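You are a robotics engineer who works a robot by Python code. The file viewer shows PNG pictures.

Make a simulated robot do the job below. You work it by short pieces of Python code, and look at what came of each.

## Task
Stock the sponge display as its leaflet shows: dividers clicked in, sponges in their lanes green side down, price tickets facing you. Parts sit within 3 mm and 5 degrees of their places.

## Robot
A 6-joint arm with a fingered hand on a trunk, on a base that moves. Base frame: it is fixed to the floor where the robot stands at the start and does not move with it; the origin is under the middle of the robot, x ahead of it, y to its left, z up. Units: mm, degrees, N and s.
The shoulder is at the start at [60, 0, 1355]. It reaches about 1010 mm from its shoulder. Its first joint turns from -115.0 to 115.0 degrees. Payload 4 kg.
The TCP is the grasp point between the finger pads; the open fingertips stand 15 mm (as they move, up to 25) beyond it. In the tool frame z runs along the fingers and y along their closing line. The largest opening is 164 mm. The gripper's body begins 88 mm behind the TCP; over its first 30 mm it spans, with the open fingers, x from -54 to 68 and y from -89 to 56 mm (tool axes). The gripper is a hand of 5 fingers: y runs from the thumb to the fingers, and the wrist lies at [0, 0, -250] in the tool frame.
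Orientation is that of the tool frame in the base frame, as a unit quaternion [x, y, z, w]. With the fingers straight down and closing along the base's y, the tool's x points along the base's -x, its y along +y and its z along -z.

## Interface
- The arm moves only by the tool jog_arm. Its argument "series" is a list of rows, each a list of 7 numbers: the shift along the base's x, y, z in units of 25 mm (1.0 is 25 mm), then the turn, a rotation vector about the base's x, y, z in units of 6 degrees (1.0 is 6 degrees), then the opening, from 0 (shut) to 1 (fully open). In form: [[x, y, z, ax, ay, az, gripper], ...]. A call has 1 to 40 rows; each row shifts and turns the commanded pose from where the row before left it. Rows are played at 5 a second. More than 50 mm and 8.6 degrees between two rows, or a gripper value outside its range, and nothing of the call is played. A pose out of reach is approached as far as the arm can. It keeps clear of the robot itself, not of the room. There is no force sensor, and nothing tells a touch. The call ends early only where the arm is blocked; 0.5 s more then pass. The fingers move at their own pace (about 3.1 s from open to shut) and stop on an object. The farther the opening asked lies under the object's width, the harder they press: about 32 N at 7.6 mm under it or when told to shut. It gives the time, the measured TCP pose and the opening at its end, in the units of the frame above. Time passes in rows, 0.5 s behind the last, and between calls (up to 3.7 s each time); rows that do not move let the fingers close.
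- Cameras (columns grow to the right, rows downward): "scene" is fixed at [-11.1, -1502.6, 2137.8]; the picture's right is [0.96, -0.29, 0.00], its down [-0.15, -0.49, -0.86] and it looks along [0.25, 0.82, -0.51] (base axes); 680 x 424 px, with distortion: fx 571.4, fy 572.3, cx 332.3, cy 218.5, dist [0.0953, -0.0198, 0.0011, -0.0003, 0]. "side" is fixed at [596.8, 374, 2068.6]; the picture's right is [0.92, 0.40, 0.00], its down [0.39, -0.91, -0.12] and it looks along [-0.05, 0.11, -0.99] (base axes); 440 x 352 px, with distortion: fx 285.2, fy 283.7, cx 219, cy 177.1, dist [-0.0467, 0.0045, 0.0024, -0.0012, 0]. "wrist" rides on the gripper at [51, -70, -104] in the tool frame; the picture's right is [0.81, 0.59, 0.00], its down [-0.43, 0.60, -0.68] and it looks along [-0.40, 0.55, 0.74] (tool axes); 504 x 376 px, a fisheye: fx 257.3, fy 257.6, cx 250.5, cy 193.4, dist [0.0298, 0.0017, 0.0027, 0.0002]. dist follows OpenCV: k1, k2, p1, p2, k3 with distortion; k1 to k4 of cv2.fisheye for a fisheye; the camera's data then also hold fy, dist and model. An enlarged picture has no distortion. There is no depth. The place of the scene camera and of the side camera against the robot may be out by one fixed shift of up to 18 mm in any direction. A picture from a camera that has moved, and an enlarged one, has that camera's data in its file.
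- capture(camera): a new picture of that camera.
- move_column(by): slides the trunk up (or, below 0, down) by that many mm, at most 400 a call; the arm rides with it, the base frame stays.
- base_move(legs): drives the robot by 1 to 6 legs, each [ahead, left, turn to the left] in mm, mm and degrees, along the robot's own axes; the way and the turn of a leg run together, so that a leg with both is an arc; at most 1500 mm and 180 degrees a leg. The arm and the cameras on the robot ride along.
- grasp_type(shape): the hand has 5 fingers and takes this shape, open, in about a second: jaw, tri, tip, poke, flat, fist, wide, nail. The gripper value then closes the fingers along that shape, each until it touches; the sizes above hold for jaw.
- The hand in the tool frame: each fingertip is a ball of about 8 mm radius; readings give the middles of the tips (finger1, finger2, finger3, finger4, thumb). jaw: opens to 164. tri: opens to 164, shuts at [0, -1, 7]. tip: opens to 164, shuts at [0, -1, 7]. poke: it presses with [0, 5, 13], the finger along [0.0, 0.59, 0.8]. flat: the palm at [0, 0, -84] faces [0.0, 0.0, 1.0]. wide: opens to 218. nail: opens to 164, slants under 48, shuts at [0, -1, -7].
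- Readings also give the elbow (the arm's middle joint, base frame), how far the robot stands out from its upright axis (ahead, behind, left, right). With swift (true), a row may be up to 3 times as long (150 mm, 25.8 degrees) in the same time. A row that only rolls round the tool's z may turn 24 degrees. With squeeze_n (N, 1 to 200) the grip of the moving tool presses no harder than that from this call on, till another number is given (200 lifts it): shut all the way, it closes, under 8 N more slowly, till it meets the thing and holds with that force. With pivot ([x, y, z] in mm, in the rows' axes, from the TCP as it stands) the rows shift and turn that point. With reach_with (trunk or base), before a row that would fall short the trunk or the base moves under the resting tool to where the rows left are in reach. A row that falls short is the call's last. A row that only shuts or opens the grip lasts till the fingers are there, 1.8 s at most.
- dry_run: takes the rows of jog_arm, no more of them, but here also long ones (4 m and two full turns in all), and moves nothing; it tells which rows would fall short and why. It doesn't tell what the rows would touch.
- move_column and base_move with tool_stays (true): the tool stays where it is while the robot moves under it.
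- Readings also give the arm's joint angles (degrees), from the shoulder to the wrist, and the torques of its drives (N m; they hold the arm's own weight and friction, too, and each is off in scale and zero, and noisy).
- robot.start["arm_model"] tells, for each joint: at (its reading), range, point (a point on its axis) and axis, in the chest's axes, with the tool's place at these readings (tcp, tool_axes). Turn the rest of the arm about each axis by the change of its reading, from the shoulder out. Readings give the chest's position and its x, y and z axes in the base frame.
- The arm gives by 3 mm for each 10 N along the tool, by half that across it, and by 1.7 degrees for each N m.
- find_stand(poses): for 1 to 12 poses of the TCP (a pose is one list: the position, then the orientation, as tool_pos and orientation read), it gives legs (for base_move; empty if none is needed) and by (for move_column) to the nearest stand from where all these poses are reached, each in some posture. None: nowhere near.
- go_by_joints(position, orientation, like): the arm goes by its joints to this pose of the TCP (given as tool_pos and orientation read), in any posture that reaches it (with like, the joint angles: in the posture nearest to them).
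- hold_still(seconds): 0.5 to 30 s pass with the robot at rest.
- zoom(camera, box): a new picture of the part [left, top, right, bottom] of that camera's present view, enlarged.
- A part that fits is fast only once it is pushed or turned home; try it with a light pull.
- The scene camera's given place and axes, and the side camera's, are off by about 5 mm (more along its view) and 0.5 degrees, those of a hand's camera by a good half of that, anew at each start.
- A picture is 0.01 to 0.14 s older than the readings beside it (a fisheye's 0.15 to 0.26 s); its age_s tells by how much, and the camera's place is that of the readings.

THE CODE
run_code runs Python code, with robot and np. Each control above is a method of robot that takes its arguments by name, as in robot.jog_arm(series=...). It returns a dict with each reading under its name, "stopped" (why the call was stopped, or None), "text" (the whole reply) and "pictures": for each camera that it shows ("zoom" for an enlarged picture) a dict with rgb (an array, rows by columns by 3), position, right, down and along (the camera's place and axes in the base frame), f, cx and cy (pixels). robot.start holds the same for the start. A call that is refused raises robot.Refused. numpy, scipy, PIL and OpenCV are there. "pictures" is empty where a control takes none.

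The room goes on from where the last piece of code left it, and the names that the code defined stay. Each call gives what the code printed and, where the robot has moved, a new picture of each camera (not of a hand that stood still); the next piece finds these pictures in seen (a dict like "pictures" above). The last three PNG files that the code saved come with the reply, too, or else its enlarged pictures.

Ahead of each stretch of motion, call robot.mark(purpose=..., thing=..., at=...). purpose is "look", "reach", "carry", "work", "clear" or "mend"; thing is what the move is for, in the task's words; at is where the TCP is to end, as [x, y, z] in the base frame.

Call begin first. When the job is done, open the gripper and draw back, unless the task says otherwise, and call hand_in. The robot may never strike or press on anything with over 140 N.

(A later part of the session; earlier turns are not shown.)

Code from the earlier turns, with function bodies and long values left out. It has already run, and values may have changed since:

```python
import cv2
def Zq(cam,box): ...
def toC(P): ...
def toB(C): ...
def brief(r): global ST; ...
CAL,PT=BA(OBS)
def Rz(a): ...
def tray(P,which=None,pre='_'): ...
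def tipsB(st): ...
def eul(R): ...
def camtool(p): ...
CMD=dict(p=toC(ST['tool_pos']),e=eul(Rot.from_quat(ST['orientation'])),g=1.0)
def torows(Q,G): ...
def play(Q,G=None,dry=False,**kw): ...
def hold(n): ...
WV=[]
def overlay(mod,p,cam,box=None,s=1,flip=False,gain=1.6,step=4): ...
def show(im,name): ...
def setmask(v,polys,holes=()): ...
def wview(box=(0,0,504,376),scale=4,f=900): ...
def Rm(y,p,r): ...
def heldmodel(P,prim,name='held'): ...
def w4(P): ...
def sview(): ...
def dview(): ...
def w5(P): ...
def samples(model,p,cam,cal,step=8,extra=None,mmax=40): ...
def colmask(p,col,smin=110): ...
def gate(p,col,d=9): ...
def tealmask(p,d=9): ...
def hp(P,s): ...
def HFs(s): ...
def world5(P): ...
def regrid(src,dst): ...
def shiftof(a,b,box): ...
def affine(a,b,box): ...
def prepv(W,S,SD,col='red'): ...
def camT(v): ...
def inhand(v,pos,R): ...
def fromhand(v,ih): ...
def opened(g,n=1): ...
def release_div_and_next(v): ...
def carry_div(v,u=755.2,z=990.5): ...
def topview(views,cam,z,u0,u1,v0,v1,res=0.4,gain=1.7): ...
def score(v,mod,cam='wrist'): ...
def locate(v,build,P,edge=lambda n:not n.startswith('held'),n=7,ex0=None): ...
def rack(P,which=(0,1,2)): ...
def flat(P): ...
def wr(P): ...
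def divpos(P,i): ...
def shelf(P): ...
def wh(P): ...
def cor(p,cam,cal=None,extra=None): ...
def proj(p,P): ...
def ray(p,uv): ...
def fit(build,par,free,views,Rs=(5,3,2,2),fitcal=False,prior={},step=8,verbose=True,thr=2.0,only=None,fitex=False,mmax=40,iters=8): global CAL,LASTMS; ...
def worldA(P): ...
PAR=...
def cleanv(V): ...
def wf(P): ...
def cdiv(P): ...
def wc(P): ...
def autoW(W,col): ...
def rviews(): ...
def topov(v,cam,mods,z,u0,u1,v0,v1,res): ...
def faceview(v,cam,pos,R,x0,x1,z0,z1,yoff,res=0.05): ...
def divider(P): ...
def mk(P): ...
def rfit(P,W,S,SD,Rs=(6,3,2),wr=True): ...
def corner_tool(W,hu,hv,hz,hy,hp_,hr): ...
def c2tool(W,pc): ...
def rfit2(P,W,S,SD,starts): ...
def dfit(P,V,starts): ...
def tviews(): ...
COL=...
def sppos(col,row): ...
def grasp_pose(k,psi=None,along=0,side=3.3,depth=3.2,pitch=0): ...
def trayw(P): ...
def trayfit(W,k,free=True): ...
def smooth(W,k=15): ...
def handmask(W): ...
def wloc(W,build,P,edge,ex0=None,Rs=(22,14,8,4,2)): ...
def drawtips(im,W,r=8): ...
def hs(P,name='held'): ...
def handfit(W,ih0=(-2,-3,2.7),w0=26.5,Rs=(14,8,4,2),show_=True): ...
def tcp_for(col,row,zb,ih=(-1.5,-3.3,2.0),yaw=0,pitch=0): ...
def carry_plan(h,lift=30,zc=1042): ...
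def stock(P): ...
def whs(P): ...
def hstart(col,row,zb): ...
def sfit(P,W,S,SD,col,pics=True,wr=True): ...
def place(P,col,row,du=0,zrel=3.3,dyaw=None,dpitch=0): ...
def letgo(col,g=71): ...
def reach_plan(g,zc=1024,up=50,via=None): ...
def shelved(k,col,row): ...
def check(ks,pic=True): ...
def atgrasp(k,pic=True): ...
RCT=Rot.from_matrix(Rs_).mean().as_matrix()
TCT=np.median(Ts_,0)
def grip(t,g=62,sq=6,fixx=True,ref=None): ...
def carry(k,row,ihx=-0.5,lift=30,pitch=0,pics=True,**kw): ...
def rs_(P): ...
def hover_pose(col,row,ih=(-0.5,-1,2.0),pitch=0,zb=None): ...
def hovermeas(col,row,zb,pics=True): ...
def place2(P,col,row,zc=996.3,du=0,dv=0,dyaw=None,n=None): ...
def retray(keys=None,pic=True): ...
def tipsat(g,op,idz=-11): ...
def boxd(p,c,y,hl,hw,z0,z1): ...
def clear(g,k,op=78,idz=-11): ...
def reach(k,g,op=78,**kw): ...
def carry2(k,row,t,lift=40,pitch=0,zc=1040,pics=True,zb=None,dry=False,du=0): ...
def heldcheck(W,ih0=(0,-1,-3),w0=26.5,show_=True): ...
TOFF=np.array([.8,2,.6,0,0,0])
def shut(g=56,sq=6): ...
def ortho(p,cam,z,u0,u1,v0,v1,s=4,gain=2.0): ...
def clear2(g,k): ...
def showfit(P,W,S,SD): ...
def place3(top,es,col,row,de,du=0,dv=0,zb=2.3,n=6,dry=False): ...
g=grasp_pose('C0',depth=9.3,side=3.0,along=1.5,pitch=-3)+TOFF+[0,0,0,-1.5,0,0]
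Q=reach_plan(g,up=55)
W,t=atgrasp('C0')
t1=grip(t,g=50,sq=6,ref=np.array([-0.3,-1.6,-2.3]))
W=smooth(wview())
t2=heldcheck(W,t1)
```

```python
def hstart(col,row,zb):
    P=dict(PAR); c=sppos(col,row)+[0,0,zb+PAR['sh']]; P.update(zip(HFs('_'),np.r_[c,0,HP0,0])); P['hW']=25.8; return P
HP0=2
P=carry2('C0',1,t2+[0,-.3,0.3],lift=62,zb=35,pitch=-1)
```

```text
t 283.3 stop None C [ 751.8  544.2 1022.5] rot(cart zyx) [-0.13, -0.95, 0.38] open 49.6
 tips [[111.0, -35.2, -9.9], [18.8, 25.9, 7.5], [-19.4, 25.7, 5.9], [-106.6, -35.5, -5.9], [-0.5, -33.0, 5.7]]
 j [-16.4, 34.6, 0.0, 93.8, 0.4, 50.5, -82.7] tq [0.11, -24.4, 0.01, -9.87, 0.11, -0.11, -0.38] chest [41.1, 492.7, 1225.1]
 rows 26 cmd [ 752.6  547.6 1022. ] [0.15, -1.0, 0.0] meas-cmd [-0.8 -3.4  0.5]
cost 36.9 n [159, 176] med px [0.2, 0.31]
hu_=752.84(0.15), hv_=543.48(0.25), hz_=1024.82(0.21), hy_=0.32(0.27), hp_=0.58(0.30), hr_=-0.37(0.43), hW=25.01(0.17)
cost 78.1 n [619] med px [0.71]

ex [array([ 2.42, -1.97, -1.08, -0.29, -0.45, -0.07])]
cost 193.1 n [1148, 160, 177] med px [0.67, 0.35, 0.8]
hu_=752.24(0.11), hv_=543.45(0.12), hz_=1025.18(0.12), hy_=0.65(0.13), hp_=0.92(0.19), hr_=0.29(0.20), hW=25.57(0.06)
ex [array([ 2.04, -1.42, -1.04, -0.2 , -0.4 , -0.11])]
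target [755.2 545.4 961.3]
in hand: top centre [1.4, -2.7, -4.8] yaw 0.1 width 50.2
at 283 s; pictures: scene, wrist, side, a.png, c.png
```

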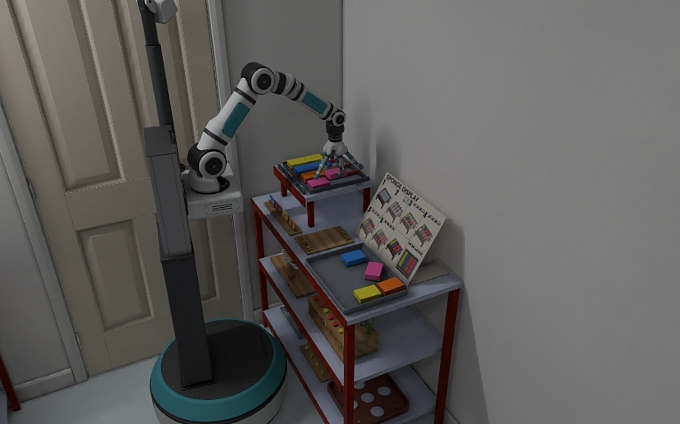

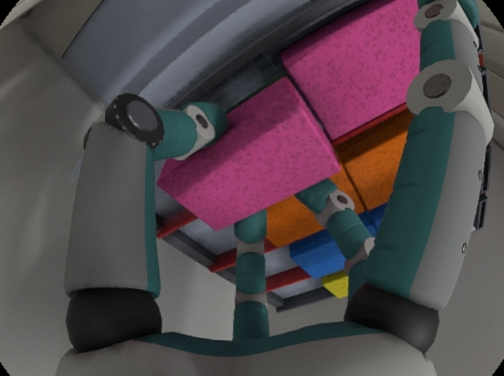

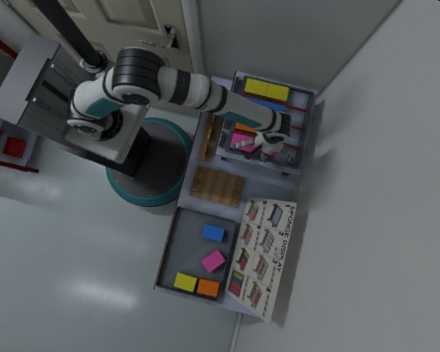

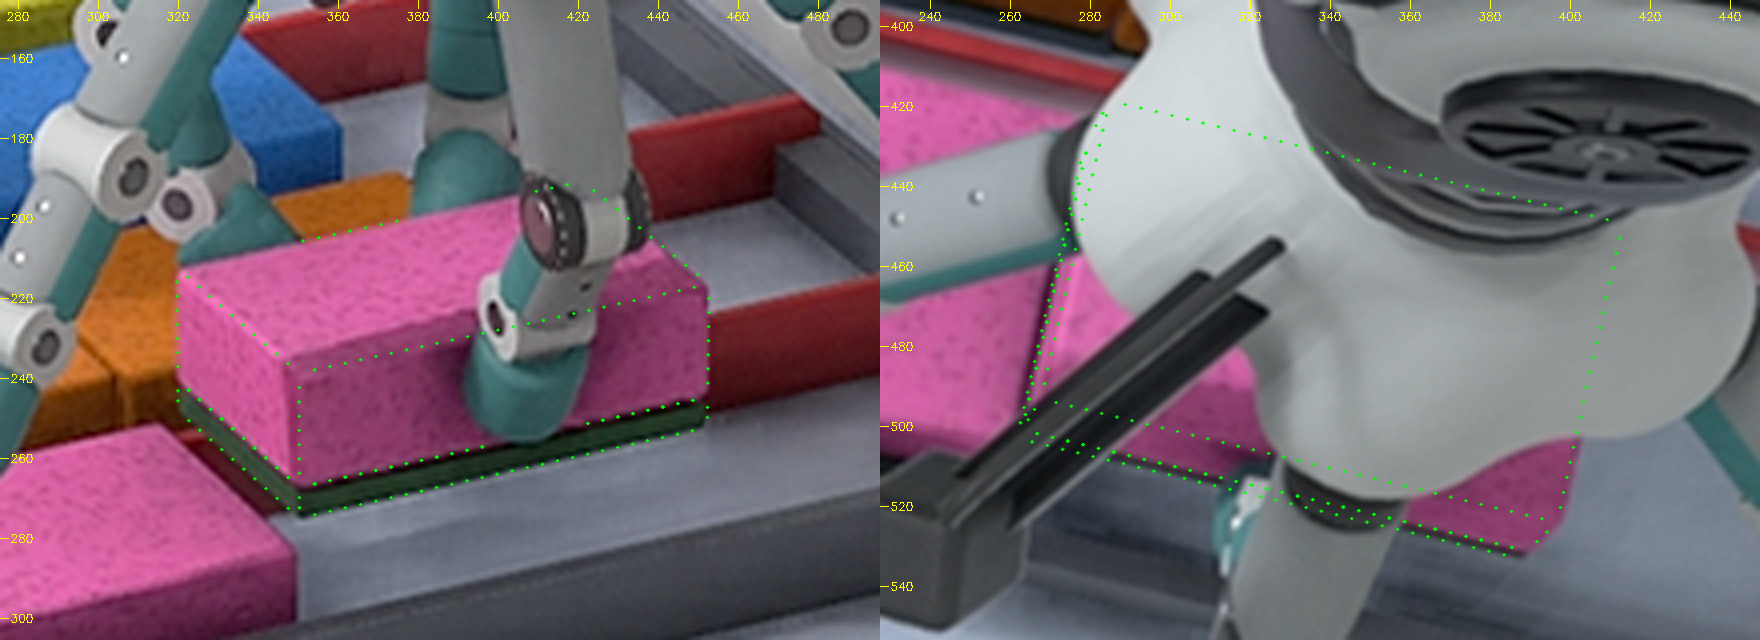

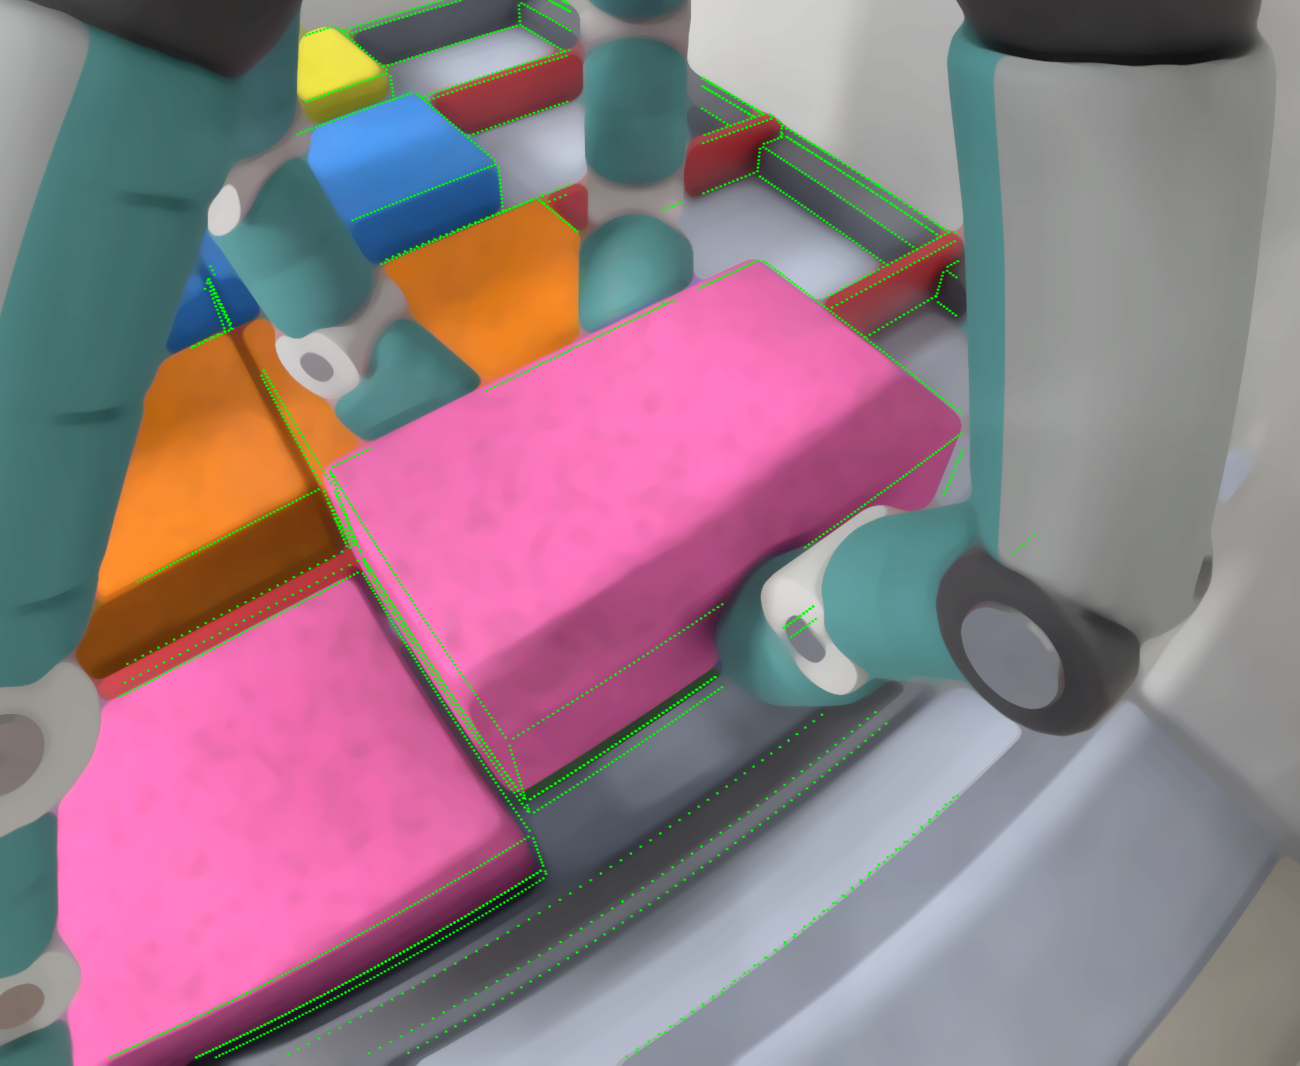

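```python
r=place2(P,'pink',1,du=-0.3,dv=-0.7,zc=996.6)
r=letgo('pink')
shelved('C0','pink',1)
S,SD=check(['C0','A0','E1','D1','C1'])
S,SD=retray(pic=False); show(overlay(tray(PAR),SD,'side',None,1.5),'a.png')
```

```text
correction [  2.2   1.4 -25.4] -0.49 drop 9.1
t 284.8 stop None C [754.8 544.8 994.7] rot(cart zyx) [-0.58, -0.71, 0.29] open 49.8
 tips [[111.0, -35.2, -9.9], [18.8, 25.9, 7.5], [-19.4, 25.7, 5.9], [-106.6, -35.5, -5.9], [-0.5, -33.0, 5.7]]
 j [-16.5, 37.4, 0.0, 93.5, 0.3, 48.2, -82.1] tq [0.5, -24.98, 0.12, -9.56, 0.12, -0.18, -0.42] chest [41.2, 492.7, 1225.0]
 rows 6 cmd [754.9 549.  996.6] [-0.34, -1.0, 0.0] meas-cmd [-0.1 -4.2 -1.9]
t 286.5 stop None C [754.9 544.8 995.2] rot(cart zyx) [-0.58, -0.71, 0.29] open 71.5
 tips [[110.1, -36.3, -8.2], [25.7, 36.3, 6.5], [-25.2, 34.9, 7.4], [-110.4, -36.1, -7.9], [-0.2, -44.4, 7.3]]
 j [-16.5, 37.3, 0.0, 93.5, 0.3, 48.2, -82.1] tq [0.12, -24.24, 0.13, -9.47, 0.12, -0.04, -0.34] chest [41.1, 492.7, 1225.1]
 rows 1 cmd [754.9 549.  996.6] [-0.34, -1.0, 0.0] meas-cmd [-0.  -4.2 -1.4]
C0 ('pink', 1) du -0.1 dv -1.5 dyaw -0.5
A0 ('orange', 1) du 0.3 dv 0.8 dyaw 0.1
E1 ('blue', 1) du -0.3 dv 1.6 dyaw -0.0
D1 ('yellow', 1) du -1.1 dv 1.3 dyaw 0.4
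C1 ('yellow', 0) du -1.1 dv 0.9 dyaw 0.2
B0 blue [646.5, 172.8, -1.5] d [-0.0, -0.0, -0.0]
D0 pink [670.7, 58.9, 49.5] d [0.0, 0.0, -0.0]
E0 yellow [578.0, -57.6, -3.0] d [-0.7, 3.1, 1.0]
F0 orange [675.9, -51.3, 2.1] d [0.0, 0.0, 0.0]
at 287 s; pictures: scene, wrist, side, b.png, a.png
```

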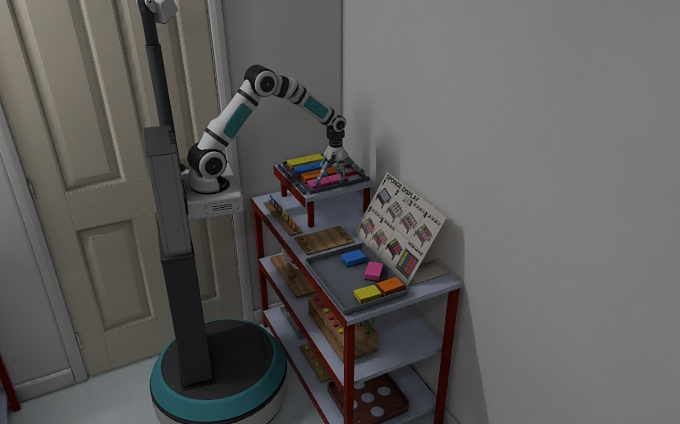

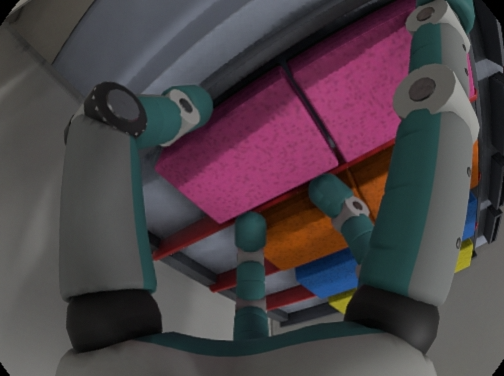

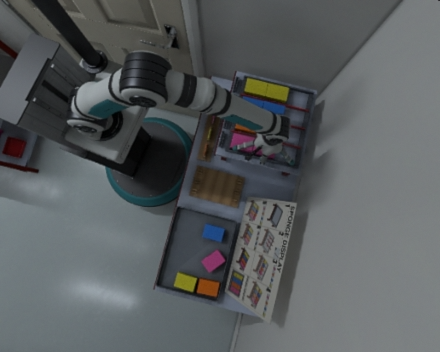

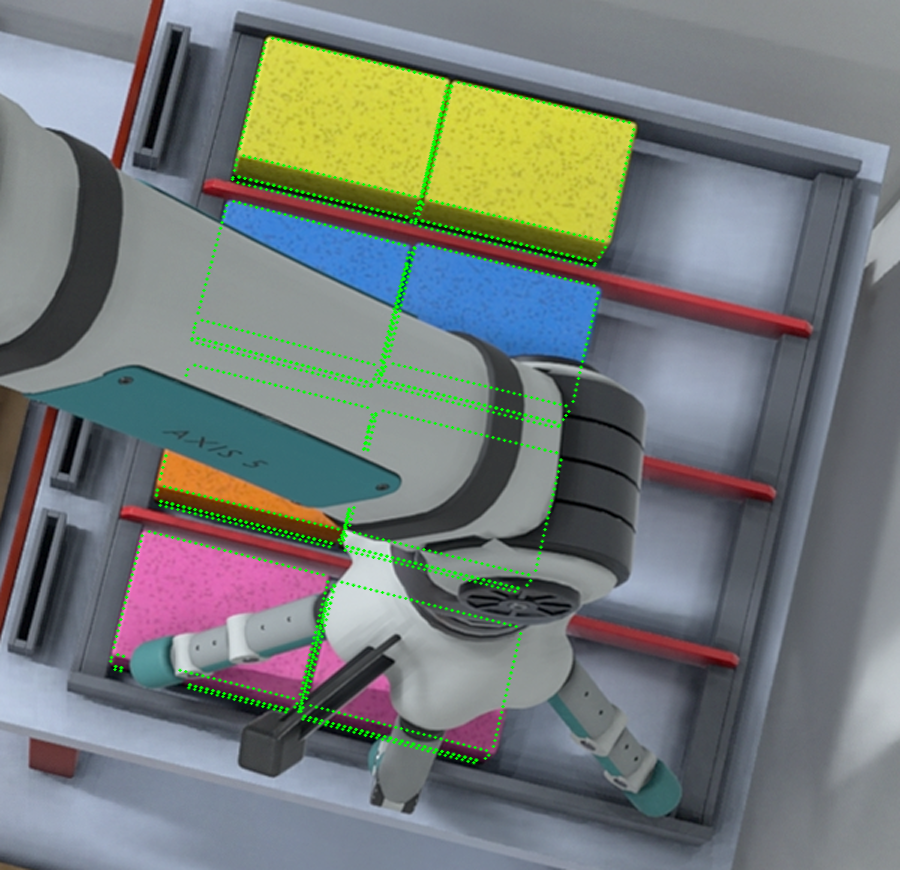

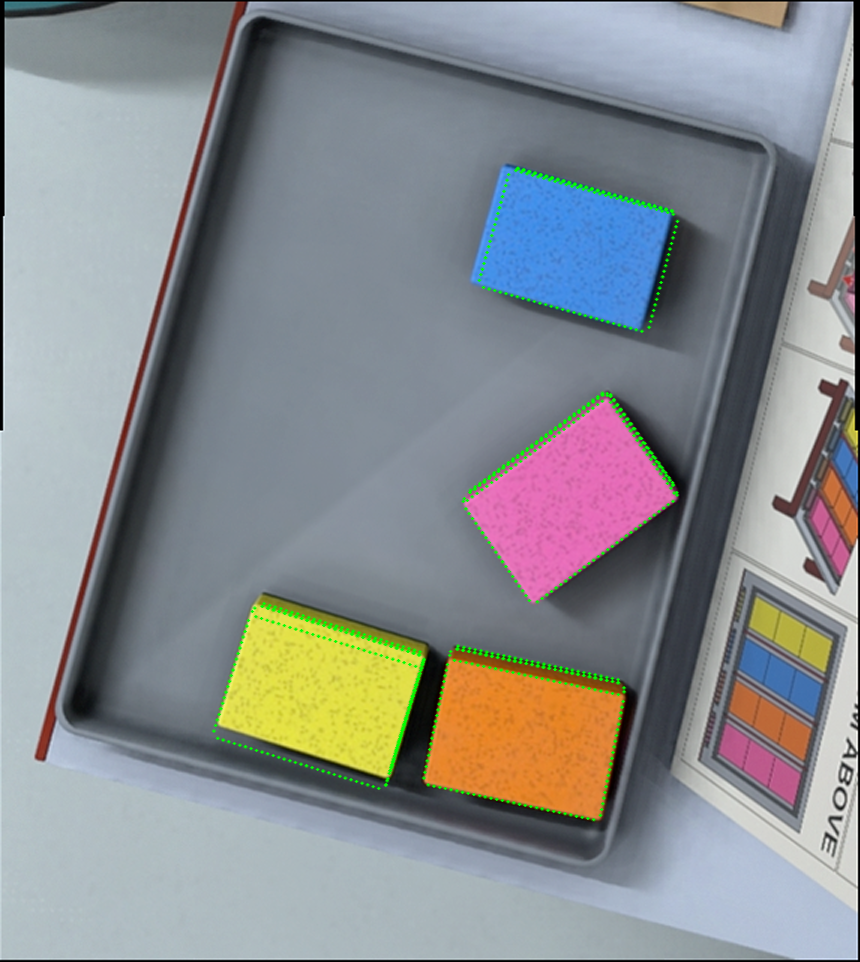

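```python
PAR['B0u']-=4; PAR['E0v']+=5.5
S,SD=retray(pic=False); show(overlay(tray(PAR),SD,'side',None,1.3),'a.png')
g=grasp_pose('E0',depth=9.3,side=3.0)+TOFF; print(g); clear2(g,'E0')
def corners(k): return np.array([[PAR[k+'u'],PAR[k+'v']]])+np.array([[a*42,b*28.6] for a in(-1,1) for b in(-1,1)])@Rz(PAR[k+'y'])[:2,:2].T
print(corners('E0'),corners('F0'))
print({k:round(float(v),1) for k,v in PAR.items() if len(k)<=4 and not k[0].isupper()})
```

```text
B0 blue [642.5, 173.0, -1.6] d [0.0, 0.1, -0.1]
D0 pink [670.7, 58.9, 49.5] d [-0.0, -0.0, -0.0]
E0 yellow [578.5, -52.4, -2.9] d [0.5, -0.3, 0.2]
F0 orange [675.9, -51.3, 2.1] d [-0.0, -0.0, -0.0]
[579.5 -47.4 833.7  -2.9   0.    0. ]
   thumb [576. -96. 827.] [('wv-', -6.3), ('E0', 7.4), ('F0', 52.5)]
   f+ [553. -10. 827.] [('E0', 4.5), ('F0', 73.3), ('wv-', 80.0)]
   f- [608. -13. 827.] [('E0', 4.5), ('F0', 19.2), ('D0', 45.0)]
   idle+ [465. -80. 844.] [('wu-', 6.2), ('wv-', 15.1), ('E0', 62.6)]
   idle- [689. -91. 844.] [('F0', 6.1), ('wv-', 7.8), ('wu+', 30.9)]
   crept [474. -78. 834.] [('wu-', 4.0), ('wv-', 12.5)]
   crept [679. -88. 834.] [('F0', -0.1), ('wv-', 3.2)]
[[535.1 -78.8]
 [538.  -21.7]
 [619.  -83. ]
 [621.9 -25.9]] [[635.  -81.5]
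 [632.8 -24.3]
 [718.9 -78.4]
 [716.8 -21.2]]
{'du': 755.5, 'dv': 663.1, 'dz': 961.3, 'dyaw': -0.2, 'dl0': 179.8, 'dl1': 161.2, 'dw': 181.0, 'dt': 21.3, 'rt': 5.7, 'rh': 43.2, 'wt': 5.7, 'hw': 19.8, 'hr': 11.7, 'sw': 5.0, 'hu': -169.8, 'hx': 5.5, 'hy': 32.0, 'ix': 2.8, 'iy': 29.0, 'hh': 15.9, 'vu0': 610.1, 'vu1': 609.9, 'vu2': 609.8, 'vv0': 407.9, 'vv1': 362.9, 'vv2': 317.9, 'vy0': -0.3, 'vy1': -0.3, 'vy2': -0.3, 'vL': 139.8, 'vt': 3.7, 'vz': 809.8, 'vh': 19.4, 'vc': 3.5, 'ru': 609.4, 'rv': 372.2, 'ryaw': -1.0, 'ra': 110.0, 'rb': 69.8, 'rz': 808.6, 'cz': 802.3, 'cu': 456.0, 'cv0': -132.0, 'cv1': 866.0, 'cyaw': 0.0, 'cu1': 935.0, 'bu': 520.7, 'bv': 631.6, 'byaw': 0.3, 'ba': 29.8, 'bb': 160.8, 'bz': 809.2, 'ku0': 519.9, 'ku1': 520.5, 'ku2': 521.1, 'ku3': 521.6, 'kv0': 749.4, 'kv1': 671.1, 'kv2': 592.5, 'kv3': 514.3, 'kz': 852.4, 'kw': 28.0, 'kt': 4.7, 'kh': 40.0, 'krz': 826.0, 'kry': 31.0, 'krx': 5.5, 'sL': 42.0, 'sW': 28.6, 'sh': 29.0, 'sz': 806.9, 'sg': 6.2, 'tu': 594.0, 'tv': 73.0, 'tyaw': 0.0, 'ta': 134.5, 'tb': 174.5, 'tz': 830.0, 'tt': 3.5, 'hu_4': 609.8, 'hv_4': 317.8, 'hz_4': 812.5, 'hy_4': -0.3, 'hp_4': 0.1, 'hr_4': -10.4, 'hu_5': 759.6, 'hv_5': 584.1, 'hz_5': 983.7, 'hy_5': -0.1, 'hp_5': 0.0, 'hr_5': -1.5, 'bh': 7.9, 'bg': 3.0, 'bw': 6.0, 'bl': 9.8, 'bx': 90.1, 'fu': 659.0, 'fv': 447.2, 'fy': -0.8}
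at 287 s; pictures: a.png
```

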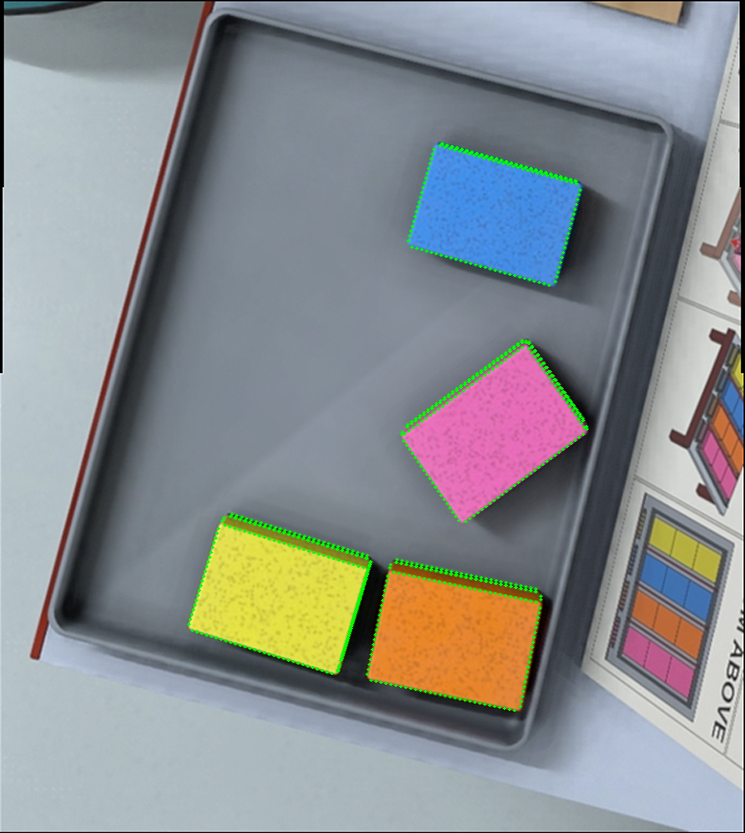

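```python
def pano(p,cam,az0,az1,z0,z1,dist,n=500,m=260):
    q=cor(p,cam,CAL,p.get('ex')); o=toC(q['position']); A,Z=np.meshgrid(np.radians(np.linspace(az1,az0,n)),np.linspace(z1,z0,m))
    X=np.stack([o[0]+dist*np.cos(A),o[1]+dist*np.sin(A),Z],-1); uv=proj(q,toB(X.reshape(-1,3)))[0].reshape(A.shape+(2,)).astype(np.float32)
    return cv2.remap(p['rgb'],uv[...,0],uv[...,1],cv2.INTER_CUBIC),o
cands=[w for w in WV if w['cmd']['p'][0]>740 and w['cmd']['p'][1]>500 and w['cmd']['p'][2]>1010][-6:]
S=sview(); ims=[]; info=[]
for p,cam in [(S,'scene')]+[(w,'wrist') for w in cands]:
    o=toC(cor(p,cam,CAL,p.get('ex'))['position']); d=np.array([964,890])-o[:2]; dist=np.linalg.norm(d); az=np.degrees(np.arctan2(d[1],d[0])); hw=np.degrees(60/dist)
    im,o=pano(p,cam,az-hw,az+hw,900,1080,dist,480,240); im=cv2.normalize(im,None,0,255,cv2.NORM_MINMAX)
    for x in range(0,480,40): cv2.line(im,(x,0),(x,10),(255,255,0)); 
    cv2.line(im,(240,0),(240,25),(255,0,0)); ims.append(im); info.append((o,az,dist)); print(np.round(o,1),round(az,2),round(dist))
while len(ims)%3: ims.append(ims[0]*0)
show(np.vstack([np.hstack(ims[i:i+3]) for i in range(0,len(ims),3)]),'a.png')
```

```text
[ -268.8 -1486.2  2116.9] 62.58 2677
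[ 704.3  715.7 1123.9] 33.87 313
[ 705.   636.5 1123.3] 44.38 362
[ 702.8  558.  1122.5] 51.8 422
[ 702.8  558.  1122.5] 51.8 422
[ 702.   479.6 1124.3] 57.44 487
at 287 s; pictures: a.png
```

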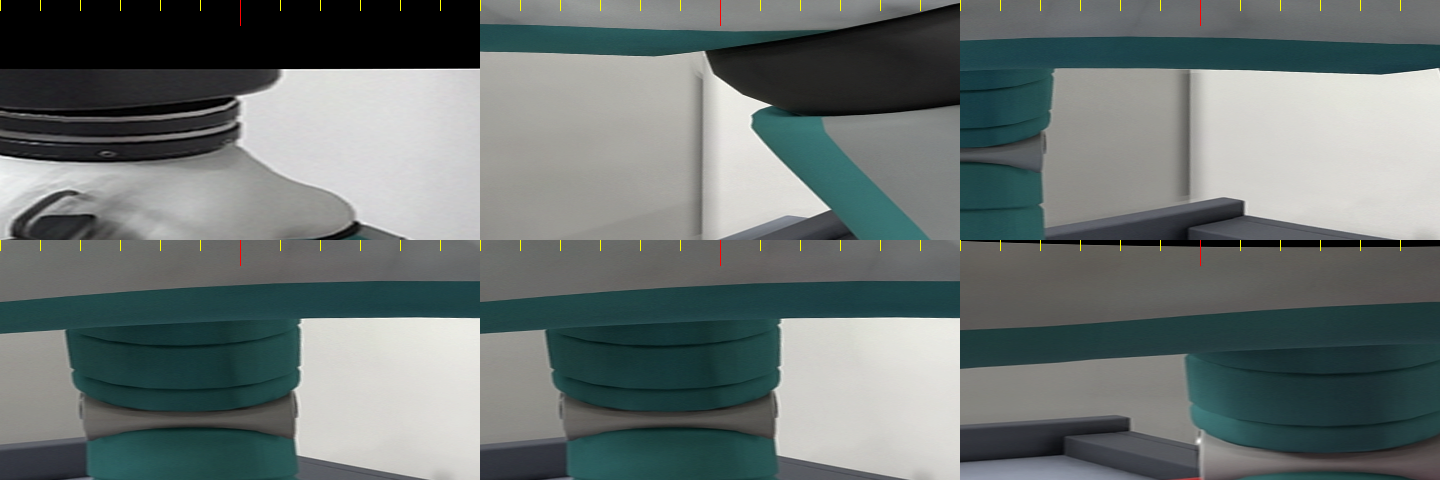

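```python
ims=[]
for cam,bx,zr in (('scene',[310,50,390,110],(1200,1420)),('side',[290,40,380,112],(1000,1250))):
    p=Zq(cam,bx); o=toC(cor(p,cam,CAL)['position']); d=np.array([964,890])-o[:2]; dist=np.linalg.norm(d); az=np.degrees(np.arctan2(d[1],d[0])); hw=np.degrees(60/dist)
    im,o=pano(p,cam,az-hw,az+hw,*zr,dist,480,240); im=cv2.normalize(im,None,0,255,cv2.NORM_MINMAX)
    prof=im[60:180].astype(float).mean((0,2)); gx=np.convolve(prof,[1,1,1,1,1,1,0,-1,-1,-1,-1,-1,-1],'same'); gx[:20]=gx[-20:]=0; x=np.abs(gx).argmax()
    cv2.line(im,(240,0),(240,25),(255,0,0)); ims.append(im); print(cam,np.round(o,1),round(az,2),x,(240-x)/4)
    if cam=='scene': lsc=(az,(240-x)/4)
show(np.hstack(ims),'a.png')
L=[(33.87,4.5),(44.38,2.6),lsc]; A=np.array([[-np.sin(np.radians(a)),np.cos(np.radians(a))] for a,_ in L]); print(np.linalg.lstsq(A,np.array([b for _,b in L]),rcond=None)[0]+[964,890])
```

```text
scene [ -268.8 -1486.2  2116.9] 62.58 237 0.75
side [ 638.1  262.5 2062.7] 62.55 238 0.5
[967.  897.1]
at 287 s; pictures: a.png
```

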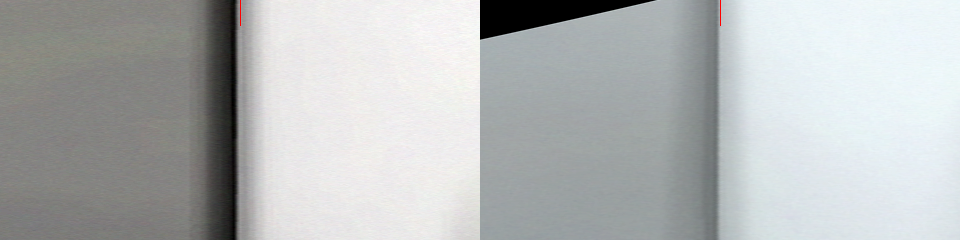

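```python
gE=grasp_pose('E0',depth=9.3,side=4.4,along=-3.5,pitch=-1.5)+TOFF+[-.4,0,15.5,0,0,0]; print(gE); clear(gE,'E0',op=72)
r=reach('E0',gE,op=72,up=55)
W,t=atgrasp('E0')
def handnow(W):
    Rq,pq=camT(W); Rt=Rq@RCT.T; pt=pq-Rt@TCT
    return toC(pt),toC(pt+np.array(ST['fingertips'])@Rt.T)
print(handnow(W))
```

```text
[575.7 -45.8 849.2  -2.9  -1.5   0. ]
   thumb [573. -92. 842.] [('E0', 4.7), ('wv-', 5.6), ('F0', 55.3)]
   f+ [551. -11. 841.] [('E0', 4.7), ('F0', 75.2), ('wv-', 79.8)]
   f- [603. -14. 843.] [('E0', 5.4), ('F0', 24.8), ('D0', 49.6)]
   idle+ [461. -78. 857.] [('wu-', 18.7), ('wv-', 25.3), ('E0', 69.1)]
   idle- [685. -89. 863.] [('F0', 20.3), ('wv-', 25.7), ('wu+', 43.9)]
t 292.1 stop None C [575.6 -50.2 849.5] rot(cart zyx) [-2.88, -1.5, 0.15] open 71.9
 tips [[112.2, -35.3, -9.2], [25.7, 36.3, 6.5], [-26.0, 35.7, 6.5], [-112.6, -36.4, -11.1], [-0.2, -44.4, 7.3]]
 j [43.9, 62.2, 0.0, 72.0, 2.0, 44.8, -141.4] tq [-0.48, -29.02, 0.3, -9.28, 0.11, -0.16, -0.3] chest [40.7, 489.7, 1225.6]
 rows 23 cmd [575.7 -45.8 849.2] [-2.87, -1.5, 0.0] meas-cmd [-0.1 -4.4  0.3]
cost 76.5 n [546] med px [0.61]

ex [array([ 0.64, -0.11,  0.36,  0.23,  0.18,  0.15])]
sponge top centre in tool [-3.1 -3.2 13.5]
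(array([575.3, -49. , 849.3]), array([[461.2, -78.4, 855.9],
       [551.7, -11.4, 842.3],
       [603.3, -14.7, 843.5],
       [685.6, -91.2, 862.9],
       [573.3, -93.4, 842. ]]))
at 292 s; pictures: scene, wrist, side, c.png
```

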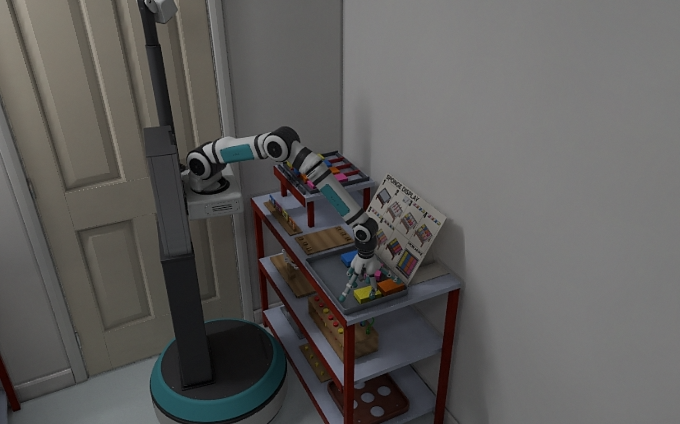

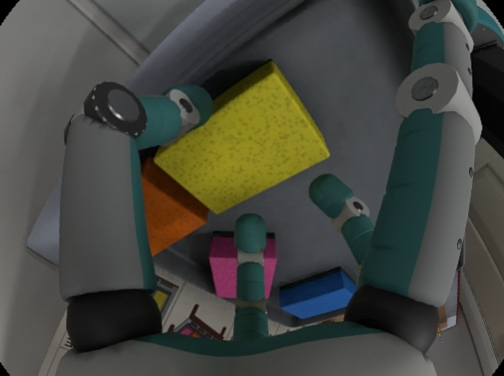

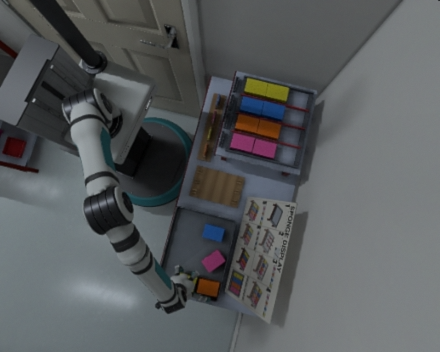

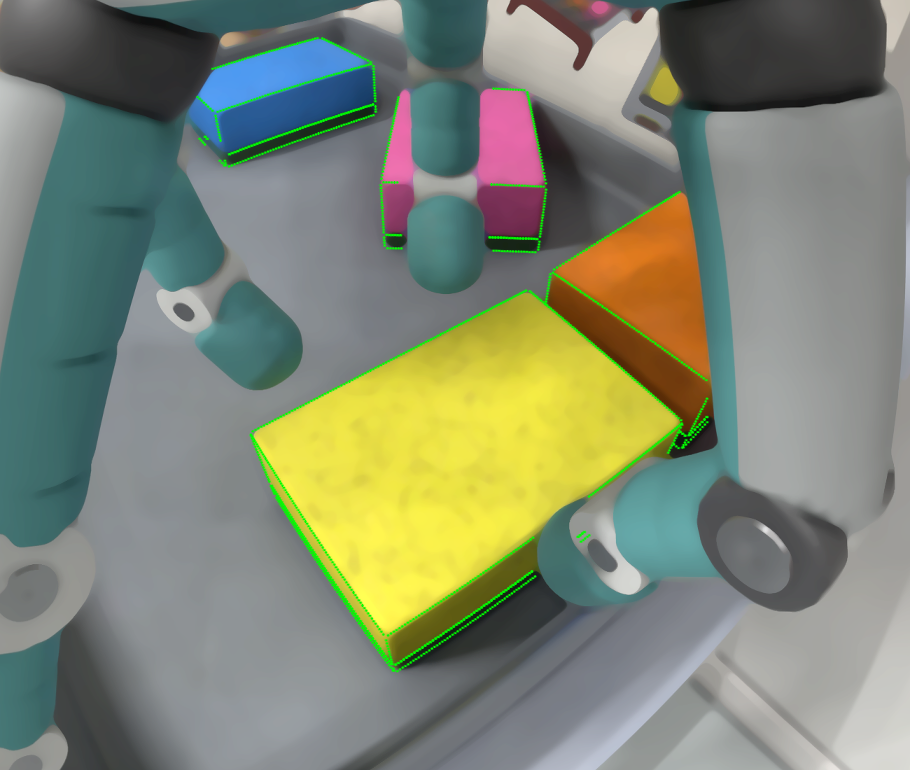

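```python
def slidegrip(k,dv,dz,du=0,g=50):
    a=np.r_[CMD['p'],CMD['e']]; sv=np.array([.12,.36,.62,.86,1,1]); sz=np.array([.04,.17,.46,.78,.97,1]); Q=np.tile(a,(6,1)); Q[:,0]+=du*sv; Q[:,1]+=dv*sv; Q[:,2]+=dz*sz
    G=np.r_[[CMD['g']]*5,CMD['g']-4/164,g/164]; Q=np.vstack([Q,Q[-1]])
    robot.mark(purpose='reach',thing=COL[k]+' sponge',at=toB(Q[-1,:3]).tolist()); return play(Q,G,squeeze_n=6)
r=slidegrip('E0',10.5,-15.7,du=0.3)
W=smooth(wview()); t2=heldcheck(W,(-3,-1.2,-3.5))
```

```text
t 294.5 stop None C [575.3 -37.1 833.4] rot(cart zyx) [-2.88, -1.5, 0.15] open 63.3
 tips [[111.7, -36.9, -10.4], [23.8, 33.6, 6.4], [-21.0, 29.6, 7.2], [-112.6, -36.4, -11.1], [-0.5, -41.7, 6.8]]
 j [43.3, 62.9, 0.0, 73.6, 2.0, 42.6, -140.9] tq [0.31, -29.31, 0.06, -9.11, 0.09, -0.15, -0.37] chest [40.7, 489.7, 1225.6]
 rows 7 cmd [576.  -35.3 833.5] [-2.87, -1.5, 0.0] meas-cmd [-0.7 -1.8 -0.1]
in hand: top centre [-5.3, -2.4, -1.7] yaw -2.1 width 56.4
at 294 s; pictures: scene, wrist, side, c.png
```

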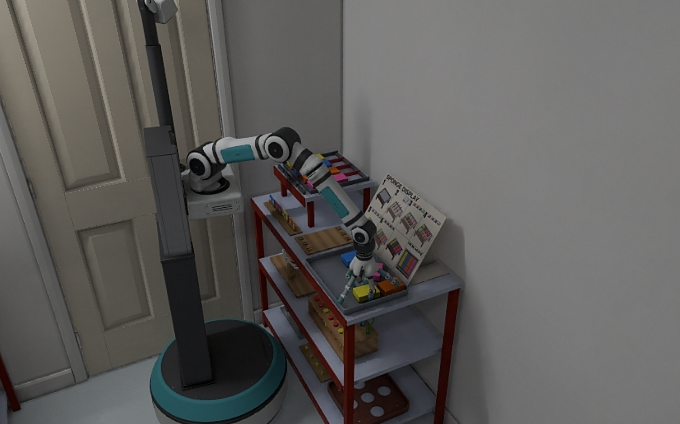

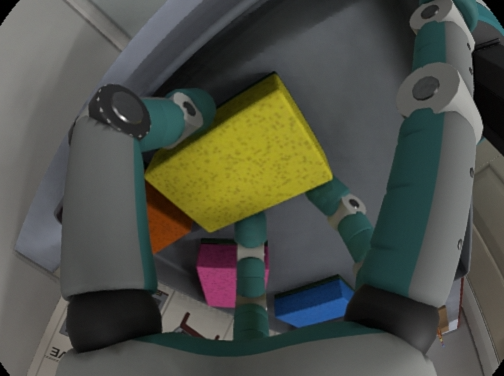

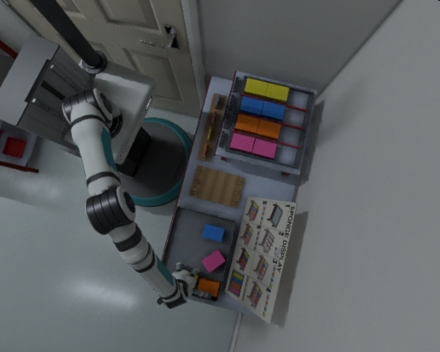

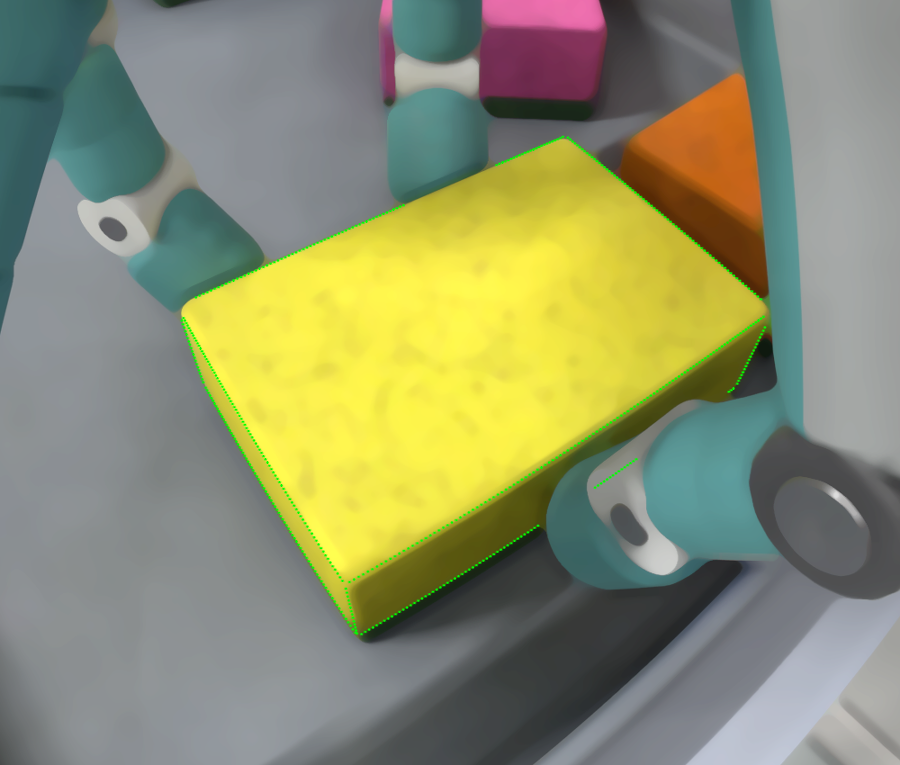

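```python
r=robot.capture(camera='wrist'); print({k:v for k,v in r.items() if k not in('pictures',)})
W=smooth(wview()); t2=heldcheck(W,t2)
```

```text
{'stopped': None, 'text': 'taken', 'taken': ''}
in hand: top centre [-5.3, -2.4, -1.7] yaw -2.1 width 56.4
at 294 s; pictures: c.png
```

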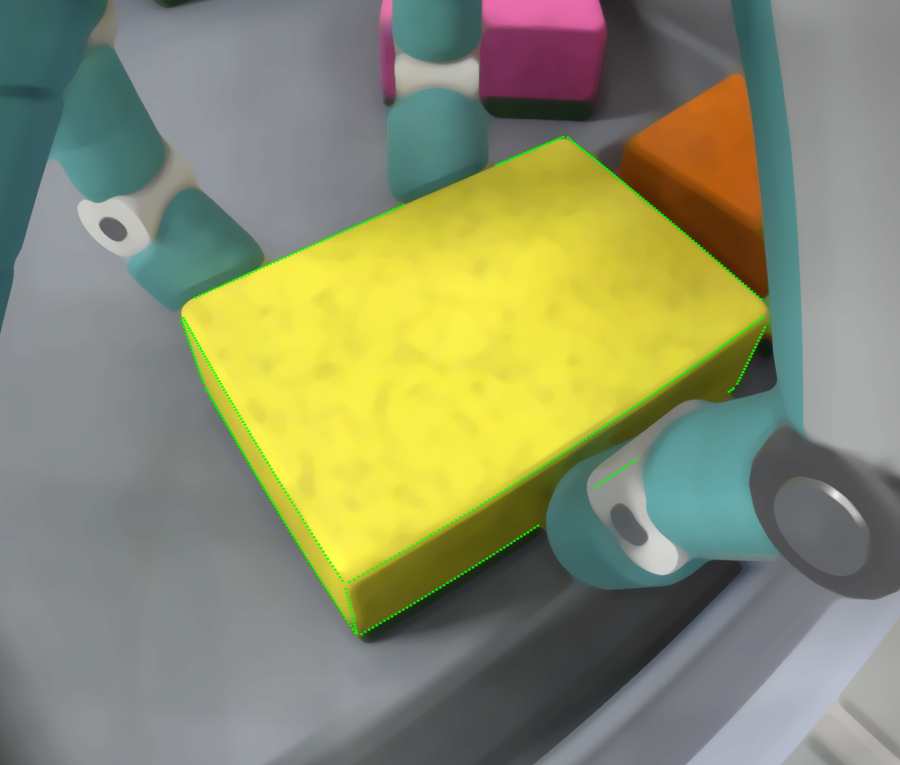

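```python
Q=hold(3); Q[:,2]-=0.7
r=play(Q)
W=smooth(wview()); t2=heldcheck(W,t2+[0,1,-1])
```

```text
t 295.6 stop None C [577.2 -38.7 833.5] rot(cart zyx) [-2.88, -1.61, 0.02] open 58.1
 tips [[98.8, -31.7, 0.2], [20.7, 28.6, 5.4], [-20.0, 27.4, 6.0], [-101.8, -32.4, -1.5], [0.3, -36.5, 6.5]]
 j [43.3, 62.9, 0.0, 73.5, 2.0, 42.3, -140.8] tq [0.5, -26.86, 0.4, -7.4, -0.03, 0.17, -0.36] chest [40.5, 489.9, 1225.6]
 rows 3 cmd [576.  -35.3 832.8] [-2.87, -1.5, 0.0] meas-cmd [ 1.3 -3.4  0.7]
in hand: top centre [-4.9, -1.9, -2.4] yaw -2.6 width 50.7
at 296 s; pictures: scene, wrist, side, c.png
```

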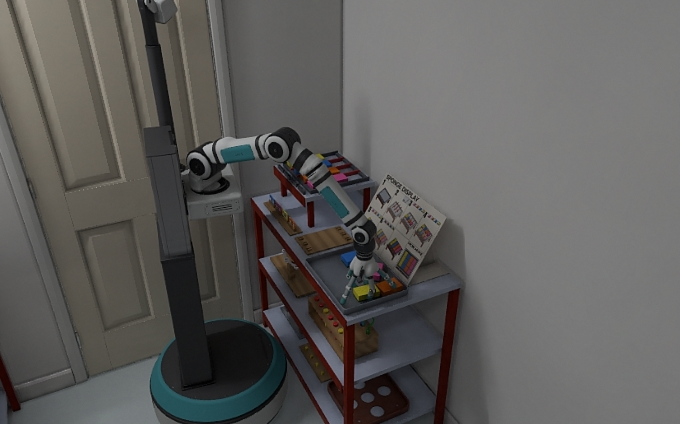

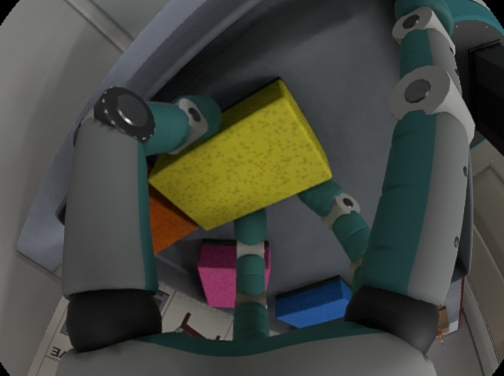

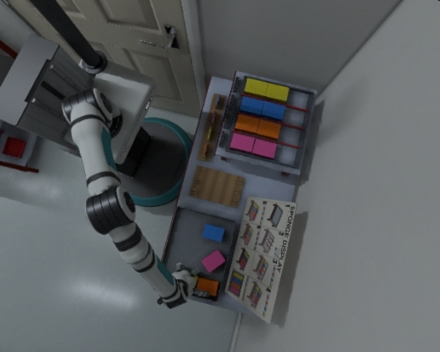

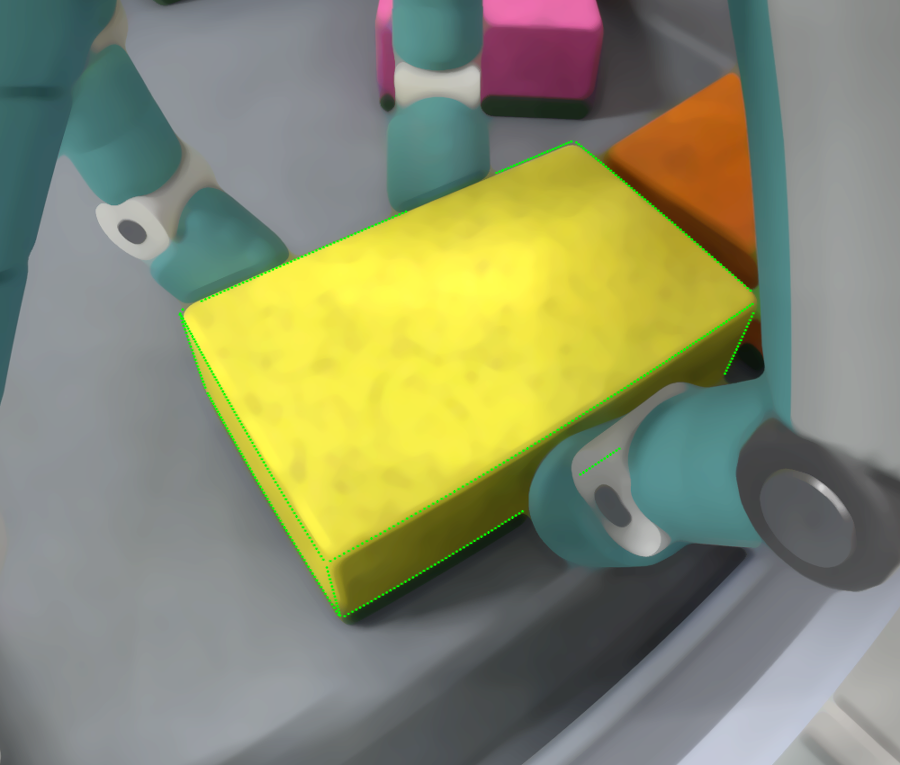

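```python
HP0=1
r=carry2('E0',2,t2+[0,0,0.3],lift=62,zb=35,pitch=-0.5,dry=True,zc=1042)
if 'every row is in reach' in r['text']:
    P=carry2('E0',2,t2+[0,0,0.3],lift=62,zb=35,pitch=-0.5,zc=1042)
```

```text
[[ 576.  -35.  834.   -3.   -2.    0.]
 [ 576.  -35.  838.   -3.   -2.    0.]
 [ 576.  -35.  851.   -3.   -2.    0.]
 [ 576.  -35.  870.   -3.   -1.    0.]
 [ 579.  -27.  893.   -3.   -1.    0.]
 [ 587.    0.  909.   -3.   -1.    0.]
 [ 597.   32.  921.   -3.   -1.    0.]
 [ 607.   64.  934.   -2.   -1.    0.]
 [ 617.   95.  946.   -2.   -1.    0.]
 [ 627.  127.  958.   -2.   -1.    0.]
 [ 637.  158.  971.   -2.   -1.    0.]
 [ 647.  190.  983.   -2.   -1.    0.]
 [ 658.  222.  996.   -2.   -1.    0.]
 [ 668.  254. 1008.   -2.   -1.    0.]
 [ 678.  286. 1018.   -1.   -1.    0.]
 [ 688.  319. 1026.   -1.   -1.    0.]
 [ 699.  352. 1032.   -1.   -1.    0.]
 [ 710.  386. 1036.   -1.   -1.    0.]
 [ 720.  419. 1039.   -1.   -1.    0.]
 [ 731.  453. 1039.   -1.   -1.    0.]
 [ 742.  487. 1039.   -1.   -1.    0.]
 [ 752.  521. 1040.   -1.   -1.    0.]
 [ 763.  555. 1040.   -1.   -1.    0.]
 [ 774.  588. 1040.   -0.   -1.    0.]
 [ 785.  622. 1041.   -0.   -1.    0.]
 [ 795.  656. 1041.   -0.   -1.    0.]
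 [ 806.  690. 1041.   -0.   -1.    0.]
 [ 816.  721. 1041.   -0.   -1.    0.]
 [ 824.  747. 1042.    0.   -1.    0.]
 [ 831.  768. 1042.    0.   -1.    0.]
 [ 835.  781. 1037.    0.   -1.    0.]
 [ 836.  783. 1028.    0.   -0.    0.]
 [ 836.  783. 1024.    0.   -0.    0.]
 [ 836.  783. 1024.    0.   -0.    0.]]
34 every row is in reach
fingertips at the last pose, as now bent (base frame): [[606.0, 857.0, 1022.0], [673.0, 930.0, 1017.0], [714.0, 935.0, 1017.0], [805.0, 889.0, 1026.0], [704.0, 869.0, 1017.0]]
t 303.6 stop None C [ 835.9  779.9 1021.7] rot(cart zyx) [-0.24, -0.22, -0.13] open 48.0
 tips [[109.1, -35.8, -7.9], [17.7, 26.6, 6.3], [-17.3, 25.2, 6.1], [-109.8, -36.1, -8.3], [-0.1, -33.6, 7.2]]
 j [-34.3, 61.2, 0.0, 46.4, -0.2, 72.1, -64.5] tq [0.4, -32.42, 0.3, -11.31, 0.02, -0.11, -0.39] chest [41.6, 492.8, 1225.0]
 rows 34 cmd [ 835.6  783.  1023.6] [0.15, -0.5, 0.0] meas-cmd [ 0.3 -3.1 -1.9]
cost 29.2 n [114, 147] med px [0.35, 0.59]
hu_=842.74(0.22), hv_=779.17(0.37), hz_=1025.65(0.30), hy_=-2.56(0.31), hp_=1.55(0.39), hr_=0.55(0.51), hW=25.50(0.27)
cost 46.1 n [369] med px [0.9]

ex [array([-0.39,  1.38,  0.79,  0.12, -0.19,  0.16])]
cost 118.5 n [961, 119, 144] med px [0.48, 0.38, 0.57]
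hu_=842.52(0.10), hv_=778.28(0.14), hz_=1025.85(0.17), hy_=-2.49(0.10), hp_=1.83(0.18), hr_=1.55(0.21), hW=24.67(0.05)
ex [array([-0.38,  0.56,  0.53, -0.19, -0.2 ,  0.12])]
target [841.9 780.6 961.3]
in hand: top centre [-2.9, -2.3, -2.5] yaw -3.8 width 49.6
at 304 s; pictures: scene, wrist, side, a.png, c.png
```

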